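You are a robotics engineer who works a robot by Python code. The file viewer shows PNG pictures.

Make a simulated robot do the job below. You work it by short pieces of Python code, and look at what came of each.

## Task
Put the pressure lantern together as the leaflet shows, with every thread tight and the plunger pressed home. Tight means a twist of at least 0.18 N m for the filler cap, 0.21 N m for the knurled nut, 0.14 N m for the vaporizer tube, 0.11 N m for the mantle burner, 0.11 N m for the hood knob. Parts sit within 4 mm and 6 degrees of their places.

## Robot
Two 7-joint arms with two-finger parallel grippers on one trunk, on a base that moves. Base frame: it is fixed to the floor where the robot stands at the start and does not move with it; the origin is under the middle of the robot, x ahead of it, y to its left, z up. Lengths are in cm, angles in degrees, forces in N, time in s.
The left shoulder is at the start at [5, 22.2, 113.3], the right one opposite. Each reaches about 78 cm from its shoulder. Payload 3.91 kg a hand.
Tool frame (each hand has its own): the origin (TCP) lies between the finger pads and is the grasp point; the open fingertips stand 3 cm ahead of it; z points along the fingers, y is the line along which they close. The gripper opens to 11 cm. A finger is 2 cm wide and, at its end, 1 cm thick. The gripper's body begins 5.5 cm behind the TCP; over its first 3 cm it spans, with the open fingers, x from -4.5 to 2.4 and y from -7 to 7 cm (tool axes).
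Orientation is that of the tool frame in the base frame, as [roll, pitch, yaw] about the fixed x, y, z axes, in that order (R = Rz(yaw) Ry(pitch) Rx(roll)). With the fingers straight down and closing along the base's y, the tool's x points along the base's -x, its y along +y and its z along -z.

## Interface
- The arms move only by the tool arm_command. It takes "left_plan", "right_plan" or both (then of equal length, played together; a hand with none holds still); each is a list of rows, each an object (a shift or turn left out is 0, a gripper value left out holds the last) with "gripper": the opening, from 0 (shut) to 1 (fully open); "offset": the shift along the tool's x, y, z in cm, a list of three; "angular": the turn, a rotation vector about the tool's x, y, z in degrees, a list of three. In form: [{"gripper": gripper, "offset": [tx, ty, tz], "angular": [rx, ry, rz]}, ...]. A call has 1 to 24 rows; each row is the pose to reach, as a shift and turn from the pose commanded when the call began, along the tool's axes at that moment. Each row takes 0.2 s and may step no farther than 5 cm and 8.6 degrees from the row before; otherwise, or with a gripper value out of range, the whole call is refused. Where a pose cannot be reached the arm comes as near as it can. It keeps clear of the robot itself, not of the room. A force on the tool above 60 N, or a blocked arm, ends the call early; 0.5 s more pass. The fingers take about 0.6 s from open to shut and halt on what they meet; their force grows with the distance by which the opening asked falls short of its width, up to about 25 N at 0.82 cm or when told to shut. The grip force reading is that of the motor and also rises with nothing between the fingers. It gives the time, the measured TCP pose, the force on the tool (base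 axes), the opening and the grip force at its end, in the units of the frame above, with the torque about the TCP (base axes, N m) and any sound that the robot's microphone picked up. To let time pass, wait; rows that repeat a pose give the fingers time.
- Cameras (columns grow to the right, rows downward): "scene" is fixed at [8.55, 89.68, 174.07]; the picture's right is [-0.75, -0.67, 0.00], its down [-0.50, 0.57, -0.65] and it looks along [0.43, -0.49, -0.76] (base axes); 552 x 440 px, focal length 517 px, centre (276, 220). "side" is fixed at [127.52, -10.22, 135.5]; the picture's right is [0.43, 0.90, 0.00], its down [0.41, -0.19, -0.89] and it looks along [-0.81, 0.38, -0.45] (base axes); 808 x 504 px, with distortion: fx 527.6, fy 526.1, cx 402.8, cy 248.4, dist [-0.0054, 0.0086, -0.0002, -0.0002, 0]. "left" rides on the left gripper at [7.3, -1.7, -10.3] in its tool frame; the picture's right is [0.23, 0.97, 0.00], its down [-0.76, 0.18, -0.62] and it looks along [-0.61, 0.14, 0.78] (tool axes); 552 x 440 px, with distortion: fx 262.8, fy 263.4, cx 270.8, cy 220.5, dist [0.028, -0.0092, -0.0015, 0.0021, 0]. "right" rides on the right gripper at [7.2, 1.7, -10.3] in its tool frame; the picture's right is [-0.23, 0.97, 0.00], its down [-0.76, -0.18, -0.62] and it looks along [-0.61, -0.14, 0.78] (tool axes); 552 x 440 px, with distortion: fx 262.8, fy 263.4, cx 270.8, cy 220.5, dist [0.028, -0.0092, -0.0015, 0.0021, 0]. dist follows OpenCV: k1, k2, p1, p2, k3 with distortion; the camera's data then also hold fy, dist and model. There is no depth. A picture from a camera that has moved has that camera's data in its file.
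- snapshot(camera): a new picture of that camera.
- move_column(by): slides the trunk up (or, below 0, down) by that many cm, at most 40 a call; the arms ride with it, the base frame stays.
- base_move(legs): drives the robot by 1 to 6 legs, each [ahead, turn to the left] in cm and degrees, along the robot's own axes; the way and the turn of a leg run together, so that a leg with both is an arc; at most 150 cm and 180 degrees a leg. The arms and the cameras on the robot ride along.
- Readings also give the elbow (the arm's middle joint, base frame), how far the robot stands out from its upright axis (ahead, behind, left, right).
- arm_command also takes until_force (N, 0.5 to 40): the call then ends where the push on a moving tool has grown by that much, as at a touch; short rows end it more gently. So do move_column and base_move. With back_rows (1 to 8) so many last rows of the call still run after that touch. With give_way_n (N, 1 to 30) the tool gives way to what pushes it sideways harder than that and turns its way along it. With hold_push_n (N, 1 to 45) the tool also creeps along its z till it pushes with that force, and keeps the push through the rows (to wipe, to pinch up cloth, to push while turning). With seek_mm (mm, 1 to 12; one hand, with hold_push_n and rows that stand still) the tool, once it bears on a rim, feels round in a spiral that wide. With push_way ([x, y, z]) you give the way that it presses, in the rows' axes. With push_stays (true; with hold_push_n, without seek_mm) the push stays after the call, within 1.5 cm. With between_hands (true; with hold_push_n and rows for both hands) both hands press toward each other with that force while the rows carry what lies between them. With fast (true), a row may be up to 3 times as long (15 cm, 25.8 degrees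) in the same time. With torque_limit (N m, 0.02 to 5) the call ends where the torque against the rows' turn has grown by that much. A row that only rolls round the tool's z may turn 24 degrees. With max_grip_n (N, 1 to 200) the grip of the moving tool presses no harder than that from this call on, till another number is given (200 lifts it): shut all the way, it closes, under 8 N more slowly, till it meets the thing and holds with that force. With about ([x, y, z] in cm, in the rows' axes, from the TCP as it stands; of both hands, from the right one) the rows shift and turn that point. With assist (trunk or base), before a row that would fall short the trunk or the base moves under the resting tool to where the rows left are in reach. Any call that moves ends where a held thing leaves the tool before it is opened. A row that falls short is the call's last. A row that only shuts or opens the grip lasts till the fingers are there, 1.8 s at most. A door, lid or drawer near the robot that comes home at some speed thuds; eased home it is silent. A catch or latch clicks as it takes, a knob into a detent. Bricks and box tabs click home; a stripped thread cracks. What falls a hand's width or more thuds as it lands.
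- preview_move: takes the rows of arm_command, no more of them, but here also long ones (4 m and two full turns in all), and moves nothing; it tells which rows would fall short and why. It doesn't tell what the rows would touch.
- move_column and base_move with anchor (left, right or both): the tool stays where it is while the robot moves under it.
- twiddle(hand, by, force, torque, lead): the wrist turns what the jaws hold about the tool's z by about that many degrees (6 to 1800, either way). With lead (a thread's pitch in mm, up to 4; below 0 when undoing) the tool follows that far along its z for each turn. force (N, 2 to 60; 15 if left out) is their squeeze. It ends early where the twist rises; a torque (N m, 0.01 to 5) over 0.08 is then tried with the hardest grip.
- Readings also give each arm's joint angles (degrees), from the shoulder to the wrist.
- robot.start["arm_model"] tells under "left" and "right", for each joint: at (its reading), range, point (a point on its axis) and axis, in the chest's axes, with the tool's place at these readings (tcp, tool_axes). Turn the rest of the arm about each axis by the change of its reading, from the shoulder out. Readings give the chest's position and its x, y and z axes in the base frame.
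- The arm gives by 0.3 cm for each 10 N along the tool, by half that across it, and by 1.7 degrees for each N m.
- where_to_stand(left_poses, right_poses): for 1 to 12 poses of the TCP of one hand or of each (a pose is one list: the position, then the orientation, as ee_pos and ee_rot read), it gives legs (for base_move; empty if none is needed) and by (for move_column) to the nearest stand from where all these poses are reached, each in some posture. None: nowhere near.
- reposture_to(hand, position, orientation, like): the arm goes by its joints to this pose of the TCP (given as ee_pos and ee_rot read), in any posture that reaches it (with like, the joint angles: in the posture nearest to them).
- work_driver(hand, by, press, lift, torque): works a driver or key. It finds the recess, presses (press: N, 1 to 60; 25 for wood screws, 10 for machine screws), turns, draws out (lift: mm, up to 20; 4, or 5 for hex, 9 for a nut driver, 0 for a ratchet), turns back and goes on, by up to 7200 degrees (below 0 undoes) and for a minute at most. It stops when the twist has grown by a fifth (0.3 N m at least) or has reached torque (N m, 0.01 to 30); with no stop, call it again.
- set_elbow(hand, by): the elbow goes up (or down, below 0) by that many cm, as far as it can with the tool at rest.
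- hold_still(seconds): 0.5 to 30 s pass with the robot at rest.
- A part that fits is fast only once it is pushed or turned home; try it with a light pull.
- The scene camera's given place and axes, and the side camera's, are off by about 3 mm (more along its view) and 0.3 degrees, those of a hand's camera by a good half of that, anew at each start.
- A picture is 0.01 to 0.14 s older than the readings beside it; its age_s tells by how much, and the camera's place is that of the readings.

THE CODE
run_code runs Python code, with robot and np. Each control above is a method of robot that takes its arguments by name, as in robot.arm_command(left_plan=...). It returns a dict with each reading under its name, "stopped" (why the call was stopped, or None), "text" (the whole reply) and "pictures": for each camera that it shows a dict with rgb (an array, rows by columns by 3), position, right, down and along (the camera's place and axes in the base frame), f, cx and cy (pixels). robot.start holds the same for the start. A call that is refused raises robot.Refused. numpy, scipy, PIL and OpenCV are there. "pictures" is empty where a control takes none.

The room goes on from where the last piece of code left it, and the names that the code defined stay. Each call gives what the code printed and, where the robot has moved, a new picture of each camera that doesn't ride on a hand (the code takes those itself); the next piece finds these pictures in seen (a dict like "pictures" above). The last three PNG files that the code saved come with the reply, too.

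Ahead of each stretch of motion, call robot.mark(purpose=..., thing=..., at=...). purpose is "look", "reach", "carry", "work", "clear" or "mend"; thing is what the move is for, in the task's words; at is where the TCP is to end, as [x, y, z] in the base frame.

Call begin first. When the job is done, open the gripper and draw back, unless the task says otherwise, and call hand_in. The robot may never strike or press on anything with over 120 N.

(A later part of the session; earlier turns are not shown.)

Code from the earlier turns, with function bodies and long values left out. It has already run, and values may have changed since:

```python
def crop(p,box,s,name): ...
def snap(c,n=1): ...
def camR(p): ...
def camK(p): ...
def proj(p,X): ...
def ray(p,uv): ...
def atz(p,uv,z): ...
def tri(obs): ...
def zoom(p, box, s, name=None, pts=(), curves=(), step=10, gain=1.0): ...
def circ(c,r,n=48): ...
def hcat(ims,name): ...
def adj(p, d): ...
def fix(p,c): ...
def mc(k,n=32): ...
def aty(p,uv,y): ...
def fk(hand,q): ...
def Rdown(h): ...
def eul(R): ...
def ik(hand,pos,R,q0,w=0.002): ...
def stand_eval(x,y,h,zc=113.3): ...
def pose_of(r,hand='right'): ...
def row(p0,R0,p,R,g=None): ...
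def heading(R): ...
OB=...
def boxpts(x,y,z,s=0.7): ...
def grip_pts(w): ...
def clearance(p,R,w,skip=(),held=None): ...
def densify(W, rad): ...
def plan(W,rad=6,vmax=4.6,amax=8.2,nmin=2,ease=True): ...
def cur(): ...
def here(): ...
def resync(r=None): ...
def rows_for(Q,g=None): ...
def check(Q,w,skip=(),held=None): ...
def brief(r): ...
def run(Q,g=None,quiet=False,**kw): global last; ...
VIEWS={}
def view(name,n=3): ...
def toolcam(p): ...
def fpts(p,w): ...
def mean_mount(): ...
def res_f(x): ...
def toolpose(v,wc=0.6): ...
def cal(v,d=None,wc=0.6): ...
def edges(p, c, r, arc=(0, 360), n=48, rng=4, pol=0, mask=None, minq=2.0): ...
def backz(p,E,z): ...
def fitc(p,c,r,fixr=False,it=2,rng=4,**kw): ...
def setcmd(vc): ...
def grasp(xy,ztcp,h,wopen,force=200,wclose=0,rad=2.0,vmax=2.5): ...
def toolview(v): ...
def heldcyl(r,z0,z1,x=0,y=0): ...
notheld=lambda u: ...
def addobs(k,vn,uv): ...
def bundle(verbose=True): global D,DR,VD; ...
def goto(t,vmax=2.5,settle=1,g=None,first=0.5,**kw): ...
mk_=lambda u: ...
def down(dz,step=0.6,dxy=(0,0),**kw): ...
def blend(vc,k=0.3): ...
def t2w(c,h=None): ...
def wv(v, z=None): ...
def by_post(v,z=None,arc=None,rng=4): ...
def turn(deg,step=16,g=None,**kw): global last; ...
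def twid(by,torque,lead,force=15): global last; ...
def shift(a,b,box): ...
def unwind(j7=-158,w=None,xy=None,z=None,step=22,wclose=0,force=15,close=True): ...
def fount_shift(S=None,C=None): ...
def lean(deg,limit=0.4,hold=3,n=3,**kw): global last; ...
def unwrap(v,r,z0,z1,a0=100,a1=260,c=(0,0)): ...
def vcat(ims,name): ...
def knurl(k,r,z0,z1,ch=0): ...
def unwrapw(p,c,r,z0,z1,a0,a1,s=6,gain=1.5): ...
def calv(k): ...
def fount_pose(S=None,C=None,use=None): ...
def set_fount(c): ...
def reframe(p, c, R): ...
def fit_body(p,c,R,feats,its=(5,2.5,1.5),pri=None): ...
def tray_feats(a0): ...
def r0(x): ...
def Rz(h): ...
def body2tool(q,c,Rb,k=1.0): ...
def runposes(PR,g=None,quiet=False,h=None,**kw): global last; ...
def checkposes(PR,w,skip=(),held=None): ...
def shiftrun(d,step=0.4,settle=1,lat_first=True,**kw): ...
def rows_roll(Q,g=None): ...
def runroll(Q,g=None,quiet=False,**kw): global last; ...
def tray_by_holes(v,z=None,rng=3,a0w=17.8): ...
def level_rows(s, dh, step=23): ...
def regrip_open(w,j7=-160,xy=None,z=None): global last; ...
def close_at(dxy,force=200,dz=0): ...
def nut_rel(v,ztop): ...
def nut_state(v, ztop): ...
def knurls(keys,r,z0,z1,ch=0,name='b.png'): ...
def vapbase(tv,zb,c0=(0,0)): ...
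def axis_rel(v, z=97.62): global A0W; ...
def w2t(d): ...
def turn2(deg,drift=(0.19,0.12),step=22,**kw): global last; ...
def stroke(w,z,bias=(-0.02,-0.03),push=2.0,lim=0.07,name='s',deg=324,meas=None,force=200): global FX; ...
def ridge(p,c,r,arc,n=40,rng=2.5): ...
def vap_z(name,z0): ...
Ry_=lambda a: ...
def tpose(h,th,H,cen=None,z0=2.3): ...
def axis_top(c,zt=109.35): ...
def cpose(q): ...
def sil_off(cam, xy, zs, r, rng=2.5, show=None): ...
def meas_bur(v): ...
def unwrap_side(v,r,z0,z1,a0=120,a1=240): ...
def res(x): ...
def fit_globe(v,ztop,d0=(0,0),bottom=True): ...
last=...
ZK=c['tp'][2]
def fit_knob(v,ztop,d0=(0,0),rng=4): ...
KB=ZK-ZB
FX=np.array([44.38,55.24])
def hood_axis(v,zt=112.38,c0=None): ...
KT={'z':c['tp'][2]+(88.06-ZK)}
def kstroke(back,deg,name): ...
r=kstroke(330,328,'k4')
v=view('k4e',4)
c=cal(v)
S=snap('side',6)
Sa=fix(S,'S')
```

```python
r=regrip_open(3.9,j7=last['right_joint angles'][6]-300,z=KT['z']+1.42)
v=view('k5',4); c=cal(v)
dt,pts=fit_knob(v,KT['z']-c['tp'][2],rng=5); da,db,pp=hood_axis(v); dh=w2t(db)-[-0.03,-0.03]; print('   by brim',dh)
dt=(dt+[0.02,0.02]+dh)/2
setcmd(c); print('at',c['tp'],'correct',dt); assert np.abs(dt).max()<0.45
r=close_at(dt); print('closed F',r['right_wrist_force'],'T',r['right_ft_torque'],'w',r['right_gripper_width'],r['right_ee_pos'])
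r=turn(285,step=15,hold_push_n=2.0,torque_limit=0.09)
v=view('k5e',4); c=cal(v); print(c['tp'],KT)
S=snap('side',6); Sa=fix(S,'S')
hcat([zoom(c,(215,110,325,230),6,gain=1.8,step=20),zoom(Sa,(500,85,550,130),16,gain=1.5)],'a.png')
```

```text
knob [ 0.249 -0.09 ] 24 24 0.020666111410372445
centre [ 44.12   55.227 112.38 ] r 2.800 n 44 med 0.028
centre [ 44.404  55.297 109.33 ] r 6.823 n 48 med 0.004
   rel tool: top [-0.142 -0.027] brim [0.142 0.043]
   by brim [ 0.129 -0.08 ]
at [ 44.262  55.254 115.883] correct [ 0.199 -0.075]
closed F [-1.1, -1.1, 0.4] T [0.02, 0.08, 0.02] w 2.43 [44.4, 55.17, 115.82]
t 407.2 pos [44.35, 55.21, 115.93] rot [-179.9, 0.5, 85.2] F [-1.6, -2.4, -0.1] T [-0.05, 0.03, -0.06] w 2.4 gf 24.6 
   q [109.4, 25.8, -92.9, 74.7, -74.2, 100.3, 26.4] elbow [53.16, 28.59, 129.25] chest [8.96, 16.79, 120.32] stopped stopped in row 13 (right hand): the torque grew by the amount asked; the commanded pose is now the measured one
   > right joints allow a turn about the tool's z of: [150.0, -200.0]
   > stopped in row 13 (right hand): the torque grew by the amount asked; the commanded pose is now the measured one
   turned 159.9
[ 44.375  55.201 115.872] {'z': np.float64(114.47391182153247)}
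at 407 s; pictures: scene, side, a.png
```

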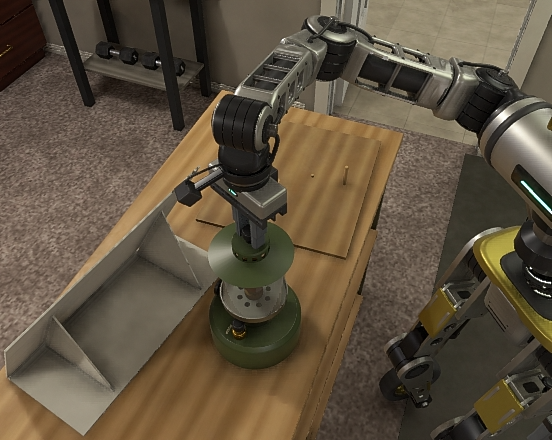

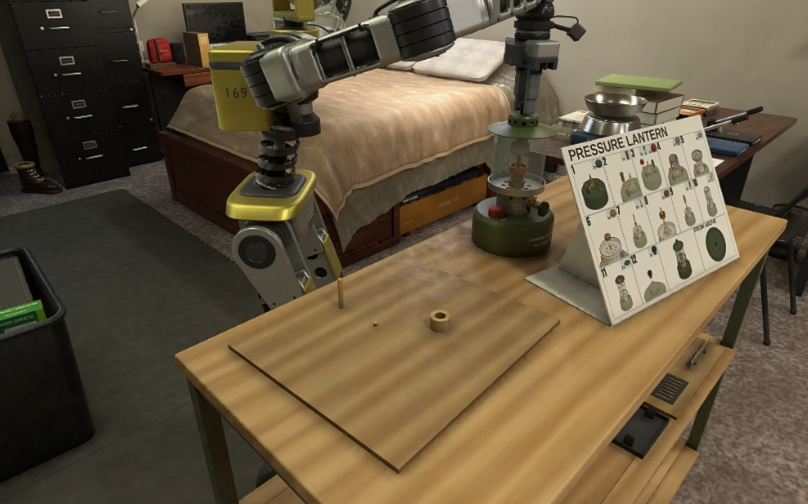

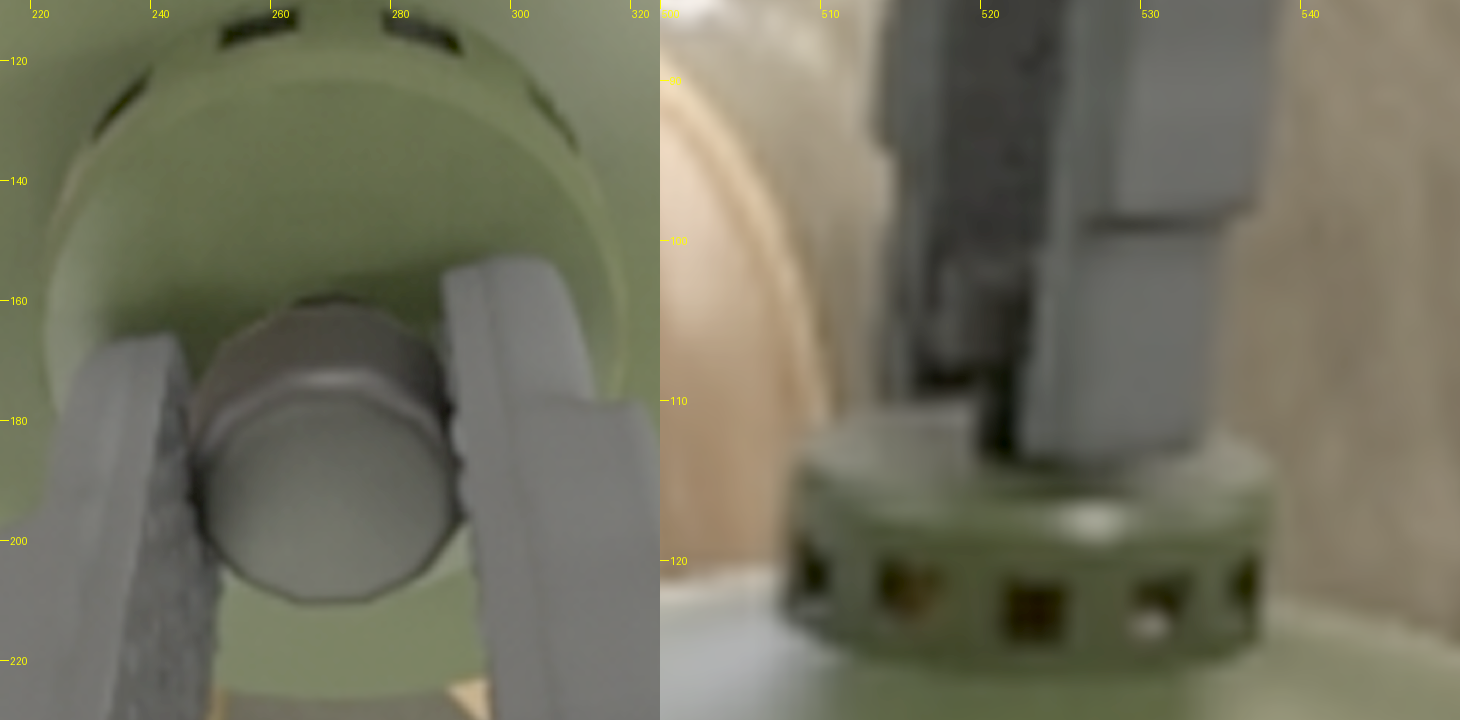

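```python
r=lean(8,limit=0.9,n=4,hold=3,hold_push_n=3)
v=view('k6',4); c=cal(v); print(c['tp'])
print(fount_pose(use=('valveS','textS','pumptextC','rimC')))
hcat([zoom(cal(VIEWS['k5e']),(215,110,325,230),6,gain=1.8,step=20),zoom(c,(215,110,325,230),6,gain=1.8,step=20)],'a.png')
```

```text
t 408.8 pos [44.34, 55.2, 115.93] rot [-179.9, 0.5, 77.6] F [-2.1, -2.1, 4.3] T [-0.05, 0.01, 0.12] w 2.4 gf 24.5 
   q [109.6, 25.8, -93.3, 74.7, -73.9, 100.0, 34.0] elbow [53.23, 28.29, 129.52] chest [8.95, 16.78, 120.32] stopped None
   > right joints allow a turn about the tool's z of: [140.0, -200.0]
[ 44.412  55.199 115.869]
['valveS', 'textS', 'pumptextC', 'rimC'] shift [-0.479  0.459 -2.934] res [-0.038  0.085 -0.112 -0.124  0.007  0.293 -0.283 -0.336 -0.029]
(array([44.365, 55.32 ]), np.float64(-2.934360493149686))
at 409 s; pictures: scene, side, a.png
```

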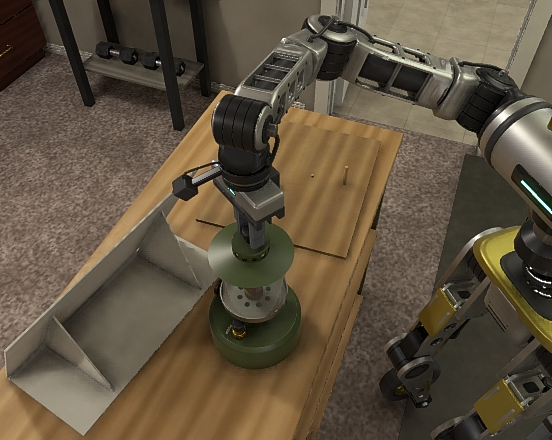

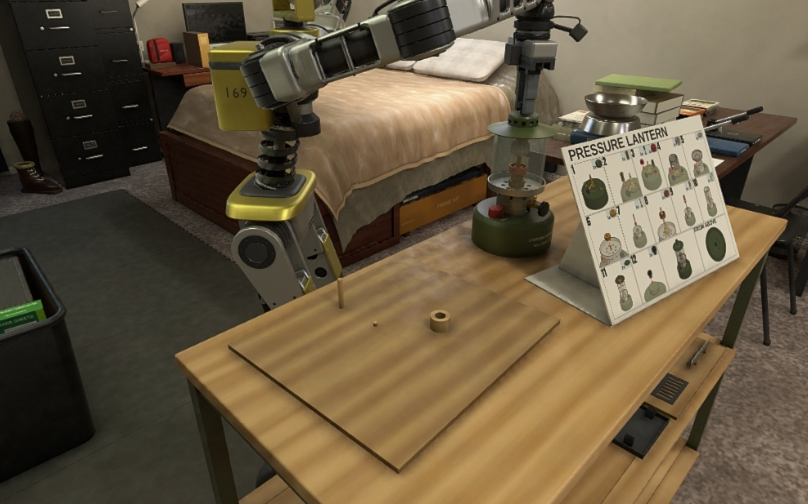

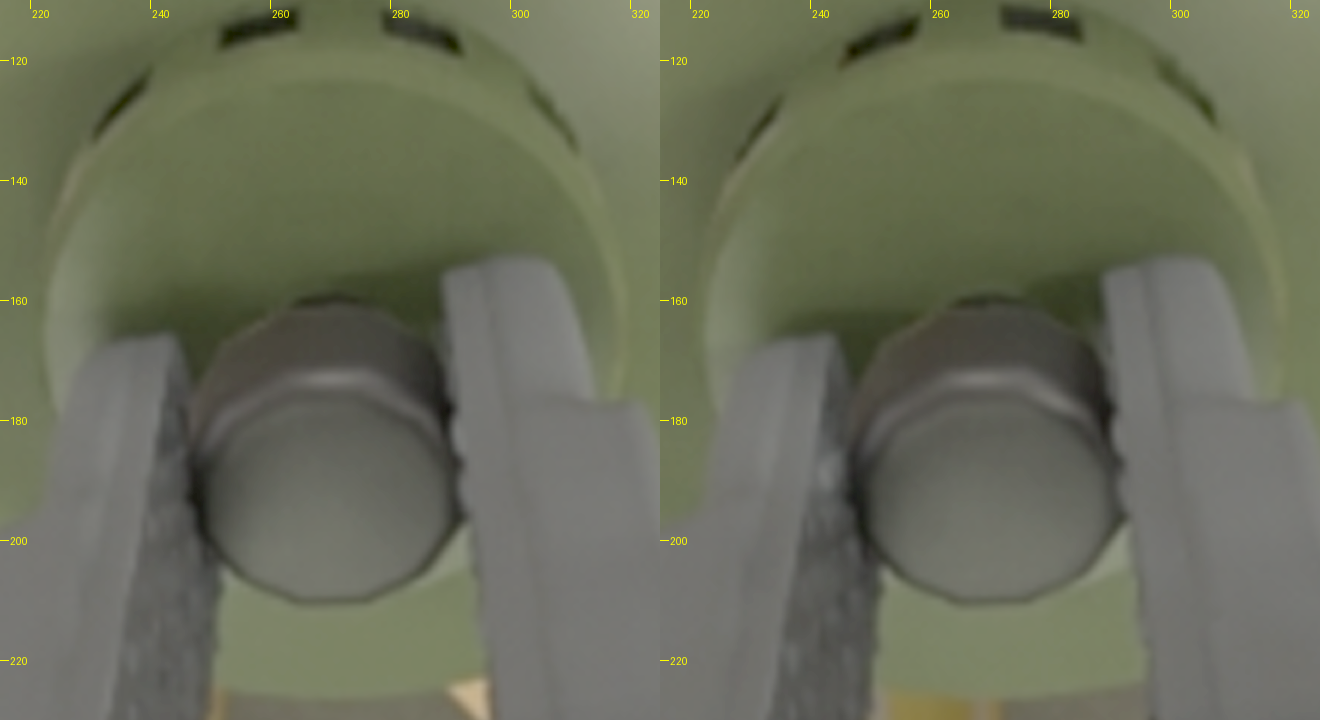

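```python
r=lean(7,limit=0.9,n=4,hold=3,hold_push_n=3)
v=view('k7',4); c=cal(v); print(c['tp'])
print(fount_pose(use=('valveS','textS','pumptextC','rimC')))
hcat([zoom(cal(VIEWS['k6']),(215,110,325,230),6,gain=1.8,step=20),zoom(c,(215,110,325,230),6,gain=1.8,step=20)],'a.png')
```

```text
t 410.4 pos [44.34, 55.2, 115.92] rot [180.0, 0.4, 70.7] F [-1.7, -1.7, 2.9] T [-0.05, 0.05, 0.14] w 2.4 gf 25.7 
   q [109.8, 25.8, -93.7, 74.7, -73.7, 99.8, 40.8] elbow [52.93, 28.15, 129.62] chest [8.95, 16.77, 120.32] stopped None
   > right joints allow a turn about the tool's z of: [130.0, -210.0]
[ 44.409  55.077 115.883]
['valveS', 'textS', 'pumptextC', 'rimC'] shift [-0.478  0.458 -2.942] res [-0.033  0.069 -0.12  -0.11   0.007  0.291 -0.281 -0.354 -0.029]
(array([44.365, 55.319]), np.float64(-2.9418593495960508))
at 410 s; pictures: scene, side, a.png
```

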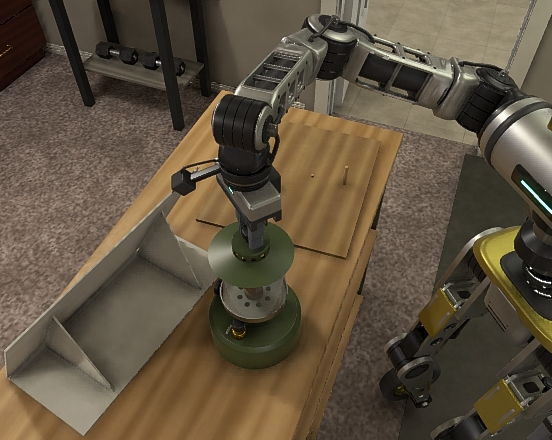

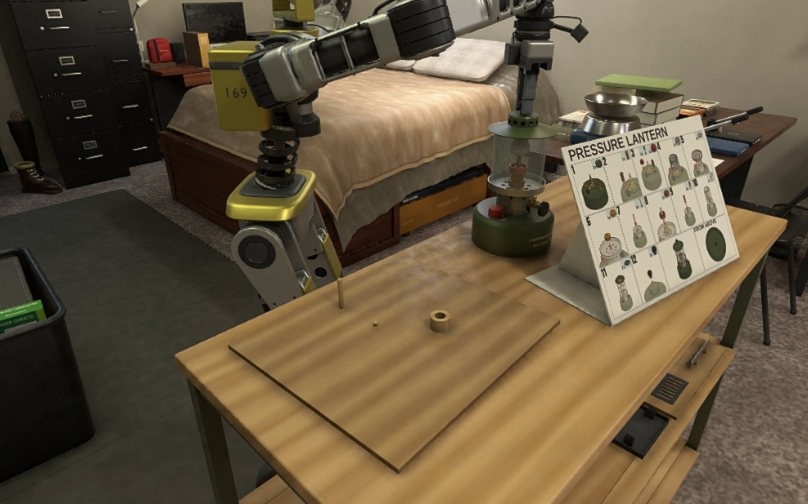

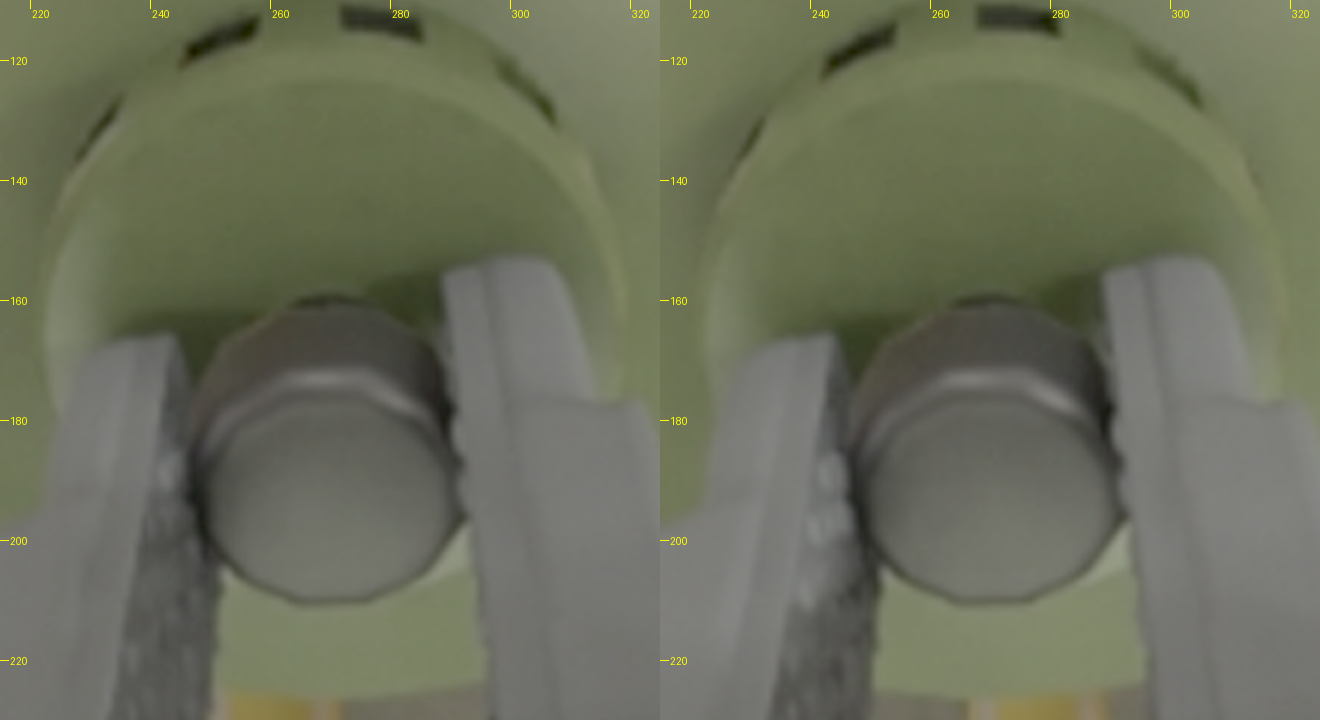

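```python
r=lean(10,limit=0.9,n=5,hold=3,hold_push_n=3)
v=view('k8',4); c=cal(v); print(c['tp'])
print(fount_pose(use=('valveS','textS','pumptextC','rimC')))
hcat([zoom(cal(VIEWS['k7']),(215,110,325,230),6,gain=1.8,step=20),zoom(c,(215,110,325,230),6,gain=1.8,step=20)],'a.png')
```

```text
t 412.2 pos [44.34, 55.23, 115.92] rot [-180.0, 0.4, 60.9] F [-1.5, -1.1, 1.9] T [-0.04, 0.02, 0.18] w 2.45 gf 24.9 
   q [110.2, 25.8, -94.3, 74.7, -73.2, 99.4, 50.5] elbow [52.79, 28.22, 129.89] chest [8.95, 16.79, 120.32] stopped None
   > right joints allow a turn about the tool's z of: [120.0, -220.0]
[ 44.365  55.135 115.853]
['valveS', 'textS', 'pumptextC', 'rimC'] shift [-0.479  0.463 -2.931] res [-0.053  0.082 -0.097 -0.117  0.004  0.326 -0.296 -0.365 -0.029]
(array([44.365, 55.324]), np.float64(-2.931395118168362))
at 412 s; pictures: scene, side, a.png
```

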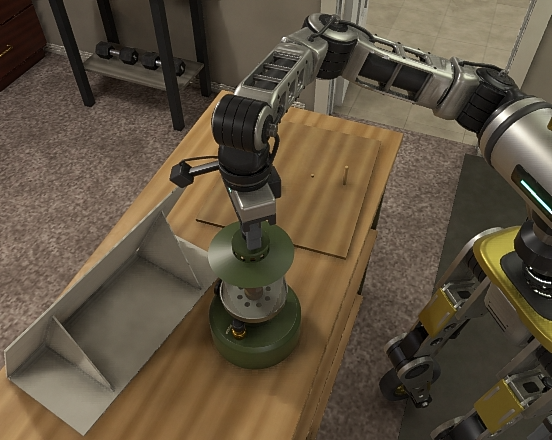

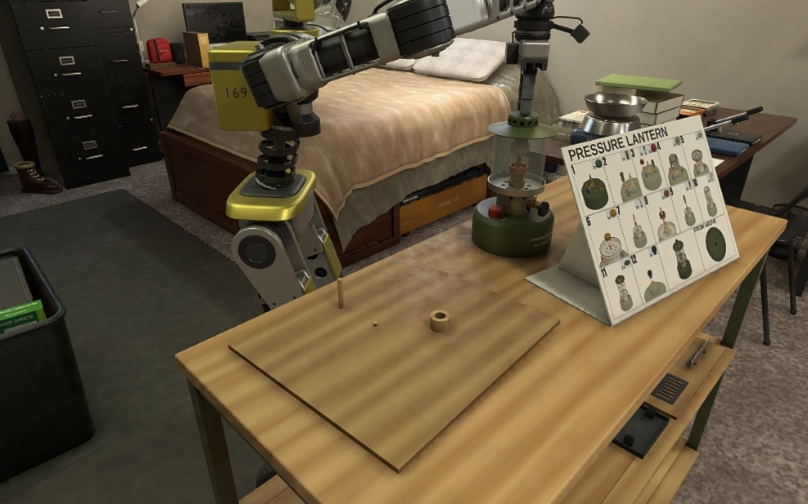

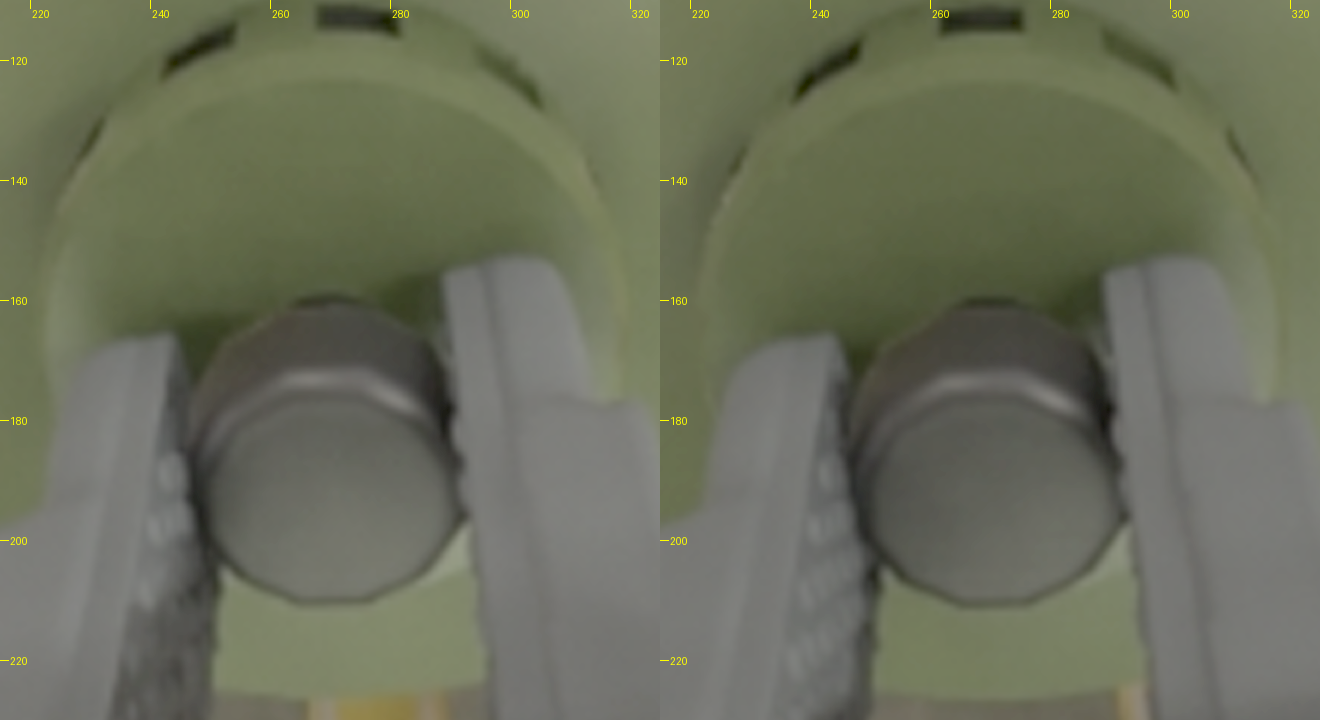

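```python
OB['knobin']=(FX[0],FX[1],1.3,114.55)
s=here()
W=[s,[s[0],s[1],120.5,s[3]],[47,37,121,s[3]+25]]
Q=plan(W,rad=2.5,vmax=4.2); Q=np.vstack([s,Q,Q[-1]]); g=np.clip(5+np.maximum(0,np.arange(len(Q))-2)*1.5,5,11); print(np.c_[Q,g].round(1))
print([clearance(q[:3],Rdown(q[3]),w) for q,w in zip(Q,g)])
pv=robot.preview_move(right_plan=rows_for(Q))['text']; print(pv)
if 'every' in pv:
    robot.mark(purpose='clear',thing='hood knob',at=[47,37,121])
    r=robot.arm_command(right_plan=[{'gripper':5/11}]); last=r
    v=view('r_knob',4); c=cal(v); setcmd(c)
    r=run(Q[1:],g=g[1:])
S=snap('side',8); Sa=fix(S,'S'); C=snap('scene',8); Ca=fix(C,'C')
cvs=[circ([*FX,109.33],6.82,50),circ([*FX,98.87],5.83,50),circ([*FX,112.38],2.8,24),circ([*FX,114.45],1.2,12)]
hcat([zoom(Sa,(460,90,575,265),5.4,gain=1.3,step=20),zoom(Ca,(195,205,315,375),5.5,gain=1.3,step=20)],'a.png')
hcat([zoom(Sa,(460,90,575,265),5.4,gain=1.3,step=20,curves=cvs),zoom(Ca,(195,205,315,375),5.5,gain=1.3,step=20,curves=cvs)],'b.png')
print(last['text'])
```

```text
[[  44.3   55.2  115.9 -119.1    5. ]
 [  44.3   55.2  118.  -119.1    5. ]
 [  44.6   53.4  120.5 -116.6    5. ]
 [  45.2   49.3  120.7 -111.     6.5]
 [  45.8   45.3  120.8 -105.5    8. ]
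 [  46.4   41.2  120.9  -99.9    9.5]
 [  46.8   38.4  121.   -96.    11. ]
 [  47.    37.   121.   -94.1   11. ]
 [  47.    37.   121.   -94.1   11. ]]
[(0.47, 'hoodin'), (1.26, 'knobin'), (2.96, 'knobin'), (4.27, 'knobin'), (7.5, 'hoodin'), (9.68, 'brimin'), (11.8, 'brimin'), (13.01, 'brimin'), (13.01, 'brimin')]
every row is in reach
t 414.9 pos [46.9, 36.99, 120.99] rot [179.7, -0.1, 86.0] F [-0.6, -1.4, 0.4] T [0.0, 0.01, 0.02] w 11.01 gf 0.1 
   q [122.7, 56.7, -90.1, 110.8, -62.9, 108.5, 34.4] elbow [59.1, 12.8, 129.79] chest [8.83, 16.72, 120.24] stopped None
   > right joints allow a turn about the tool's z of: [140.0, -210.0]
time: 414.9
left_ee_pos: [-5.27, 62.41, 120.97]
left_ee_rot: [180.0, 0.1, -118.1]
left_wrist_force: [-0.4, -0.6, -0.4]
left_ft_torque: [-0.02, -0.03, 0.01]
left_gripper_width: 10.99
left_grip_force: 0.0
left_joint angles: [-3.9, 122.4, 23.7, 110.4, 126.8, -94.1, 29.9]
left_elbow: [-28.55, 46.03, 136.56]
right_ee_pos: [46.9, 36.99, 120.99]
right_ee_rot: [179.7, -0.1, 86.0]
right_wrist_force: [-0.6, -1.4, 0.4]
right_ft_torque: [0.0, 0.01, 0.02]
right_gripper_width: 11.01
right_grip_force: 0.1
right_joint angles: [122.7, 56.7, -90.1, 110.8, -62.9, 108.5, 34.4]
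right_elbow: [59.1, 12.8, 129.79]
right joints allow a turn about the tool's z of: [140.0, -210.0]
trunk travel left (down, up): [-44.5, 3.8]
robot x, y, heading: [8.67, 16.84, 61.7]
stands out: [45.6, 29.3, 54.3, 52.1]
chest position: [8.83, 16.72, 120.24]
chest axes: [[0.4731, 0.881, -0.0001], [-0.881, 0.4731, -0.0002], [-0.0001, 0.0001, 1.0]]
at 415 s; pictures: scene, side, a.png, b.png
```

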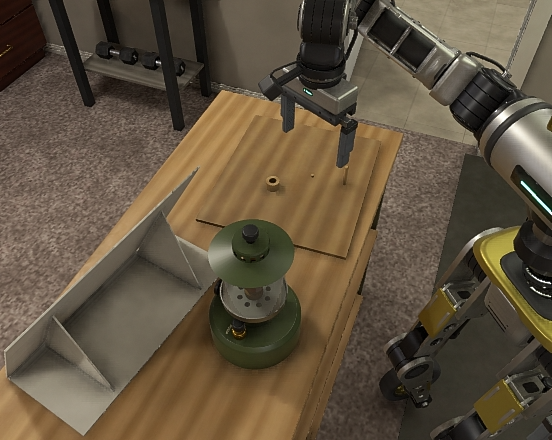

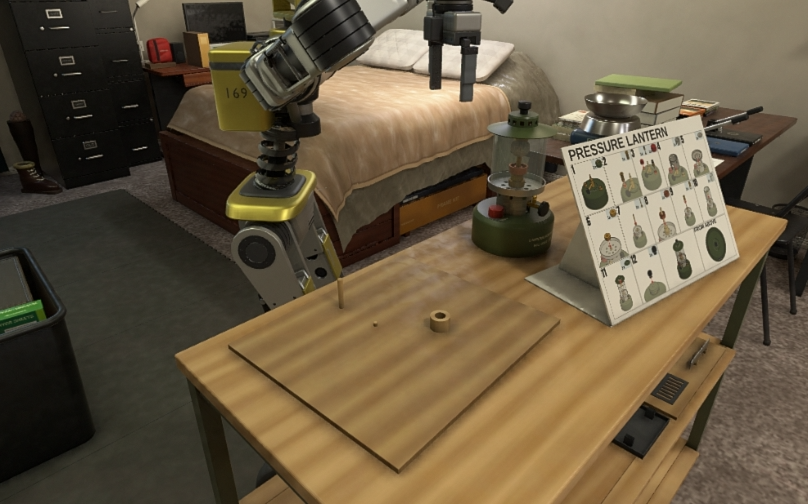

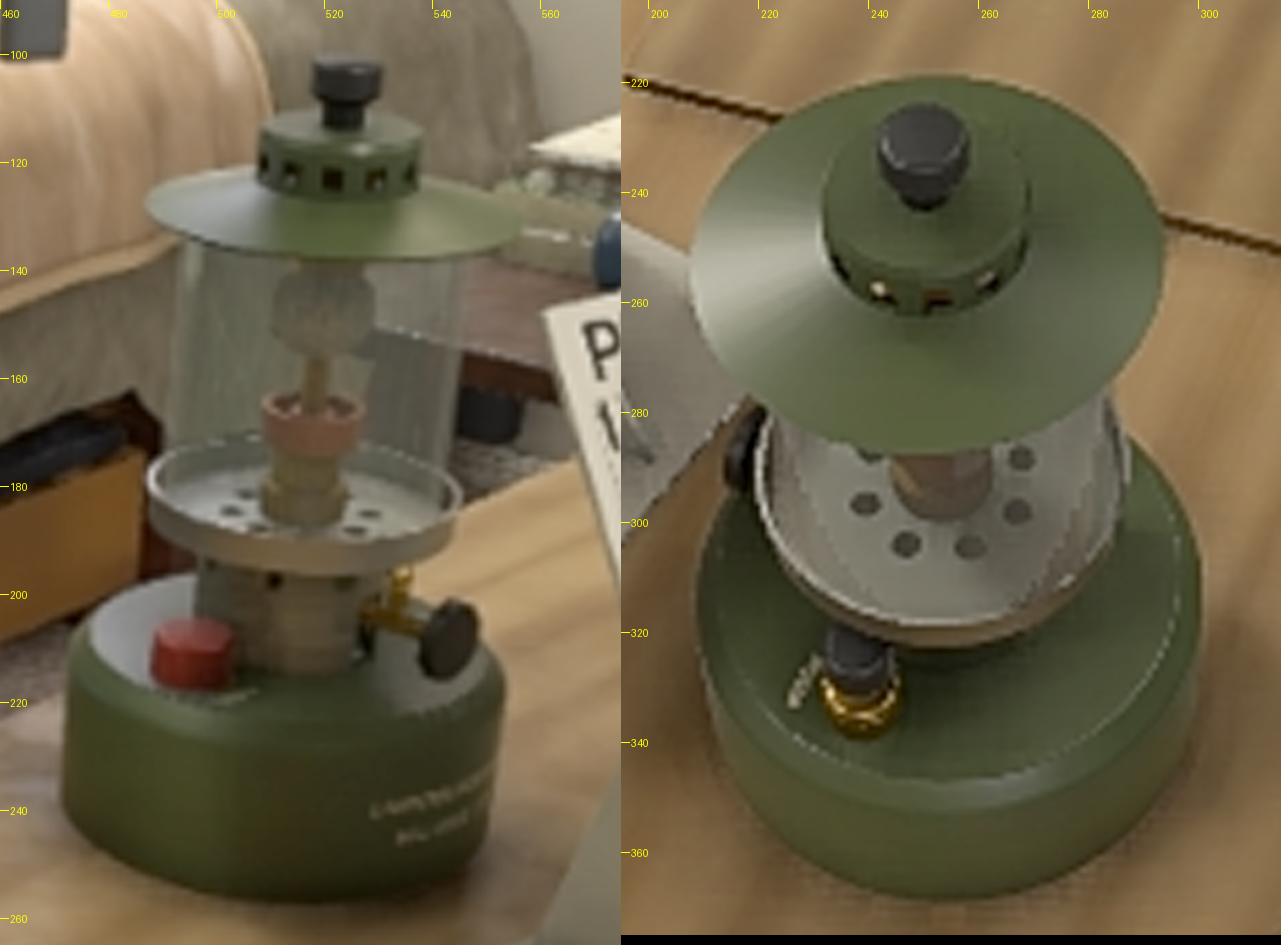

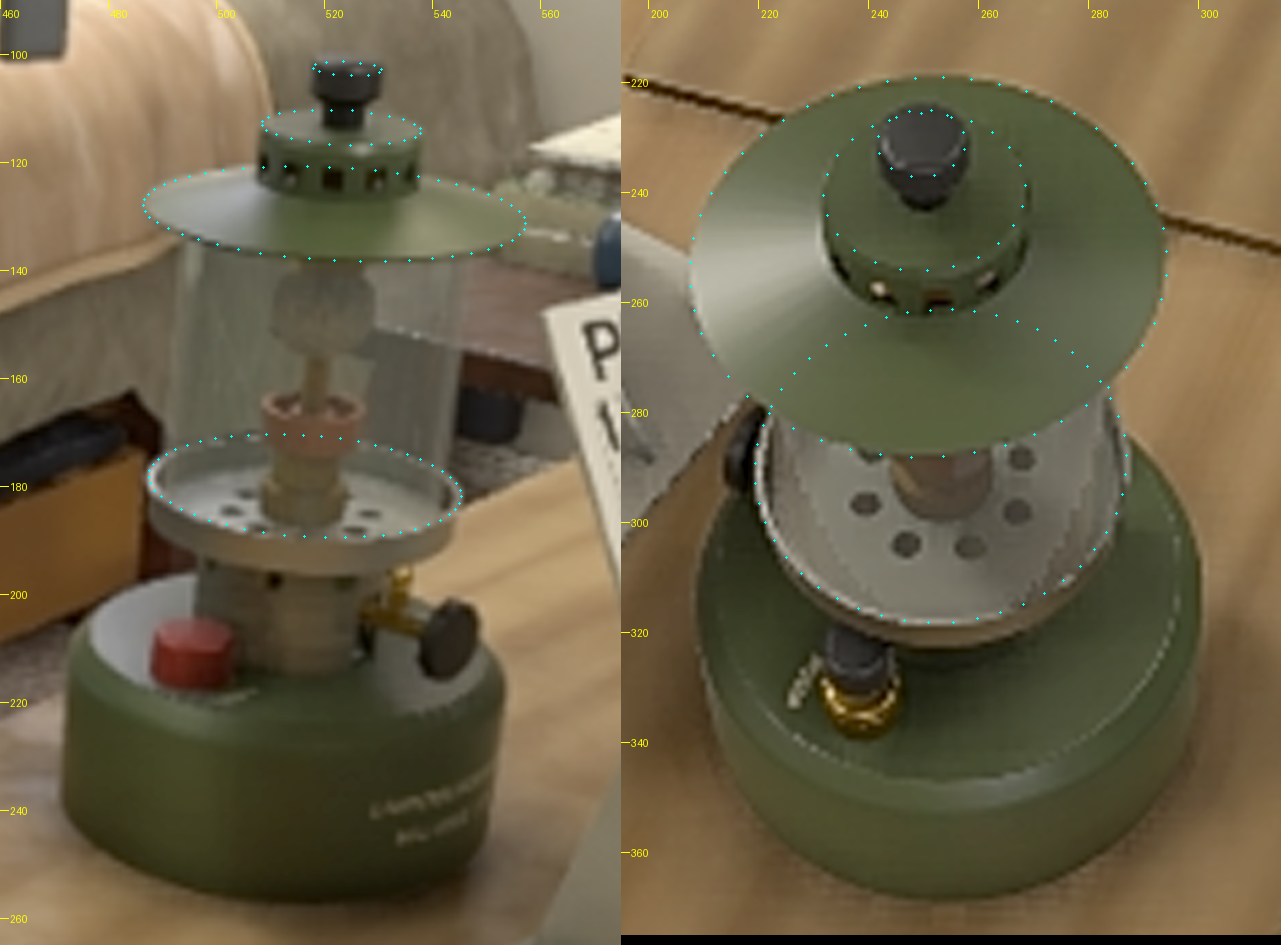

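Request:
hand_in()

```text
Handed in.
```

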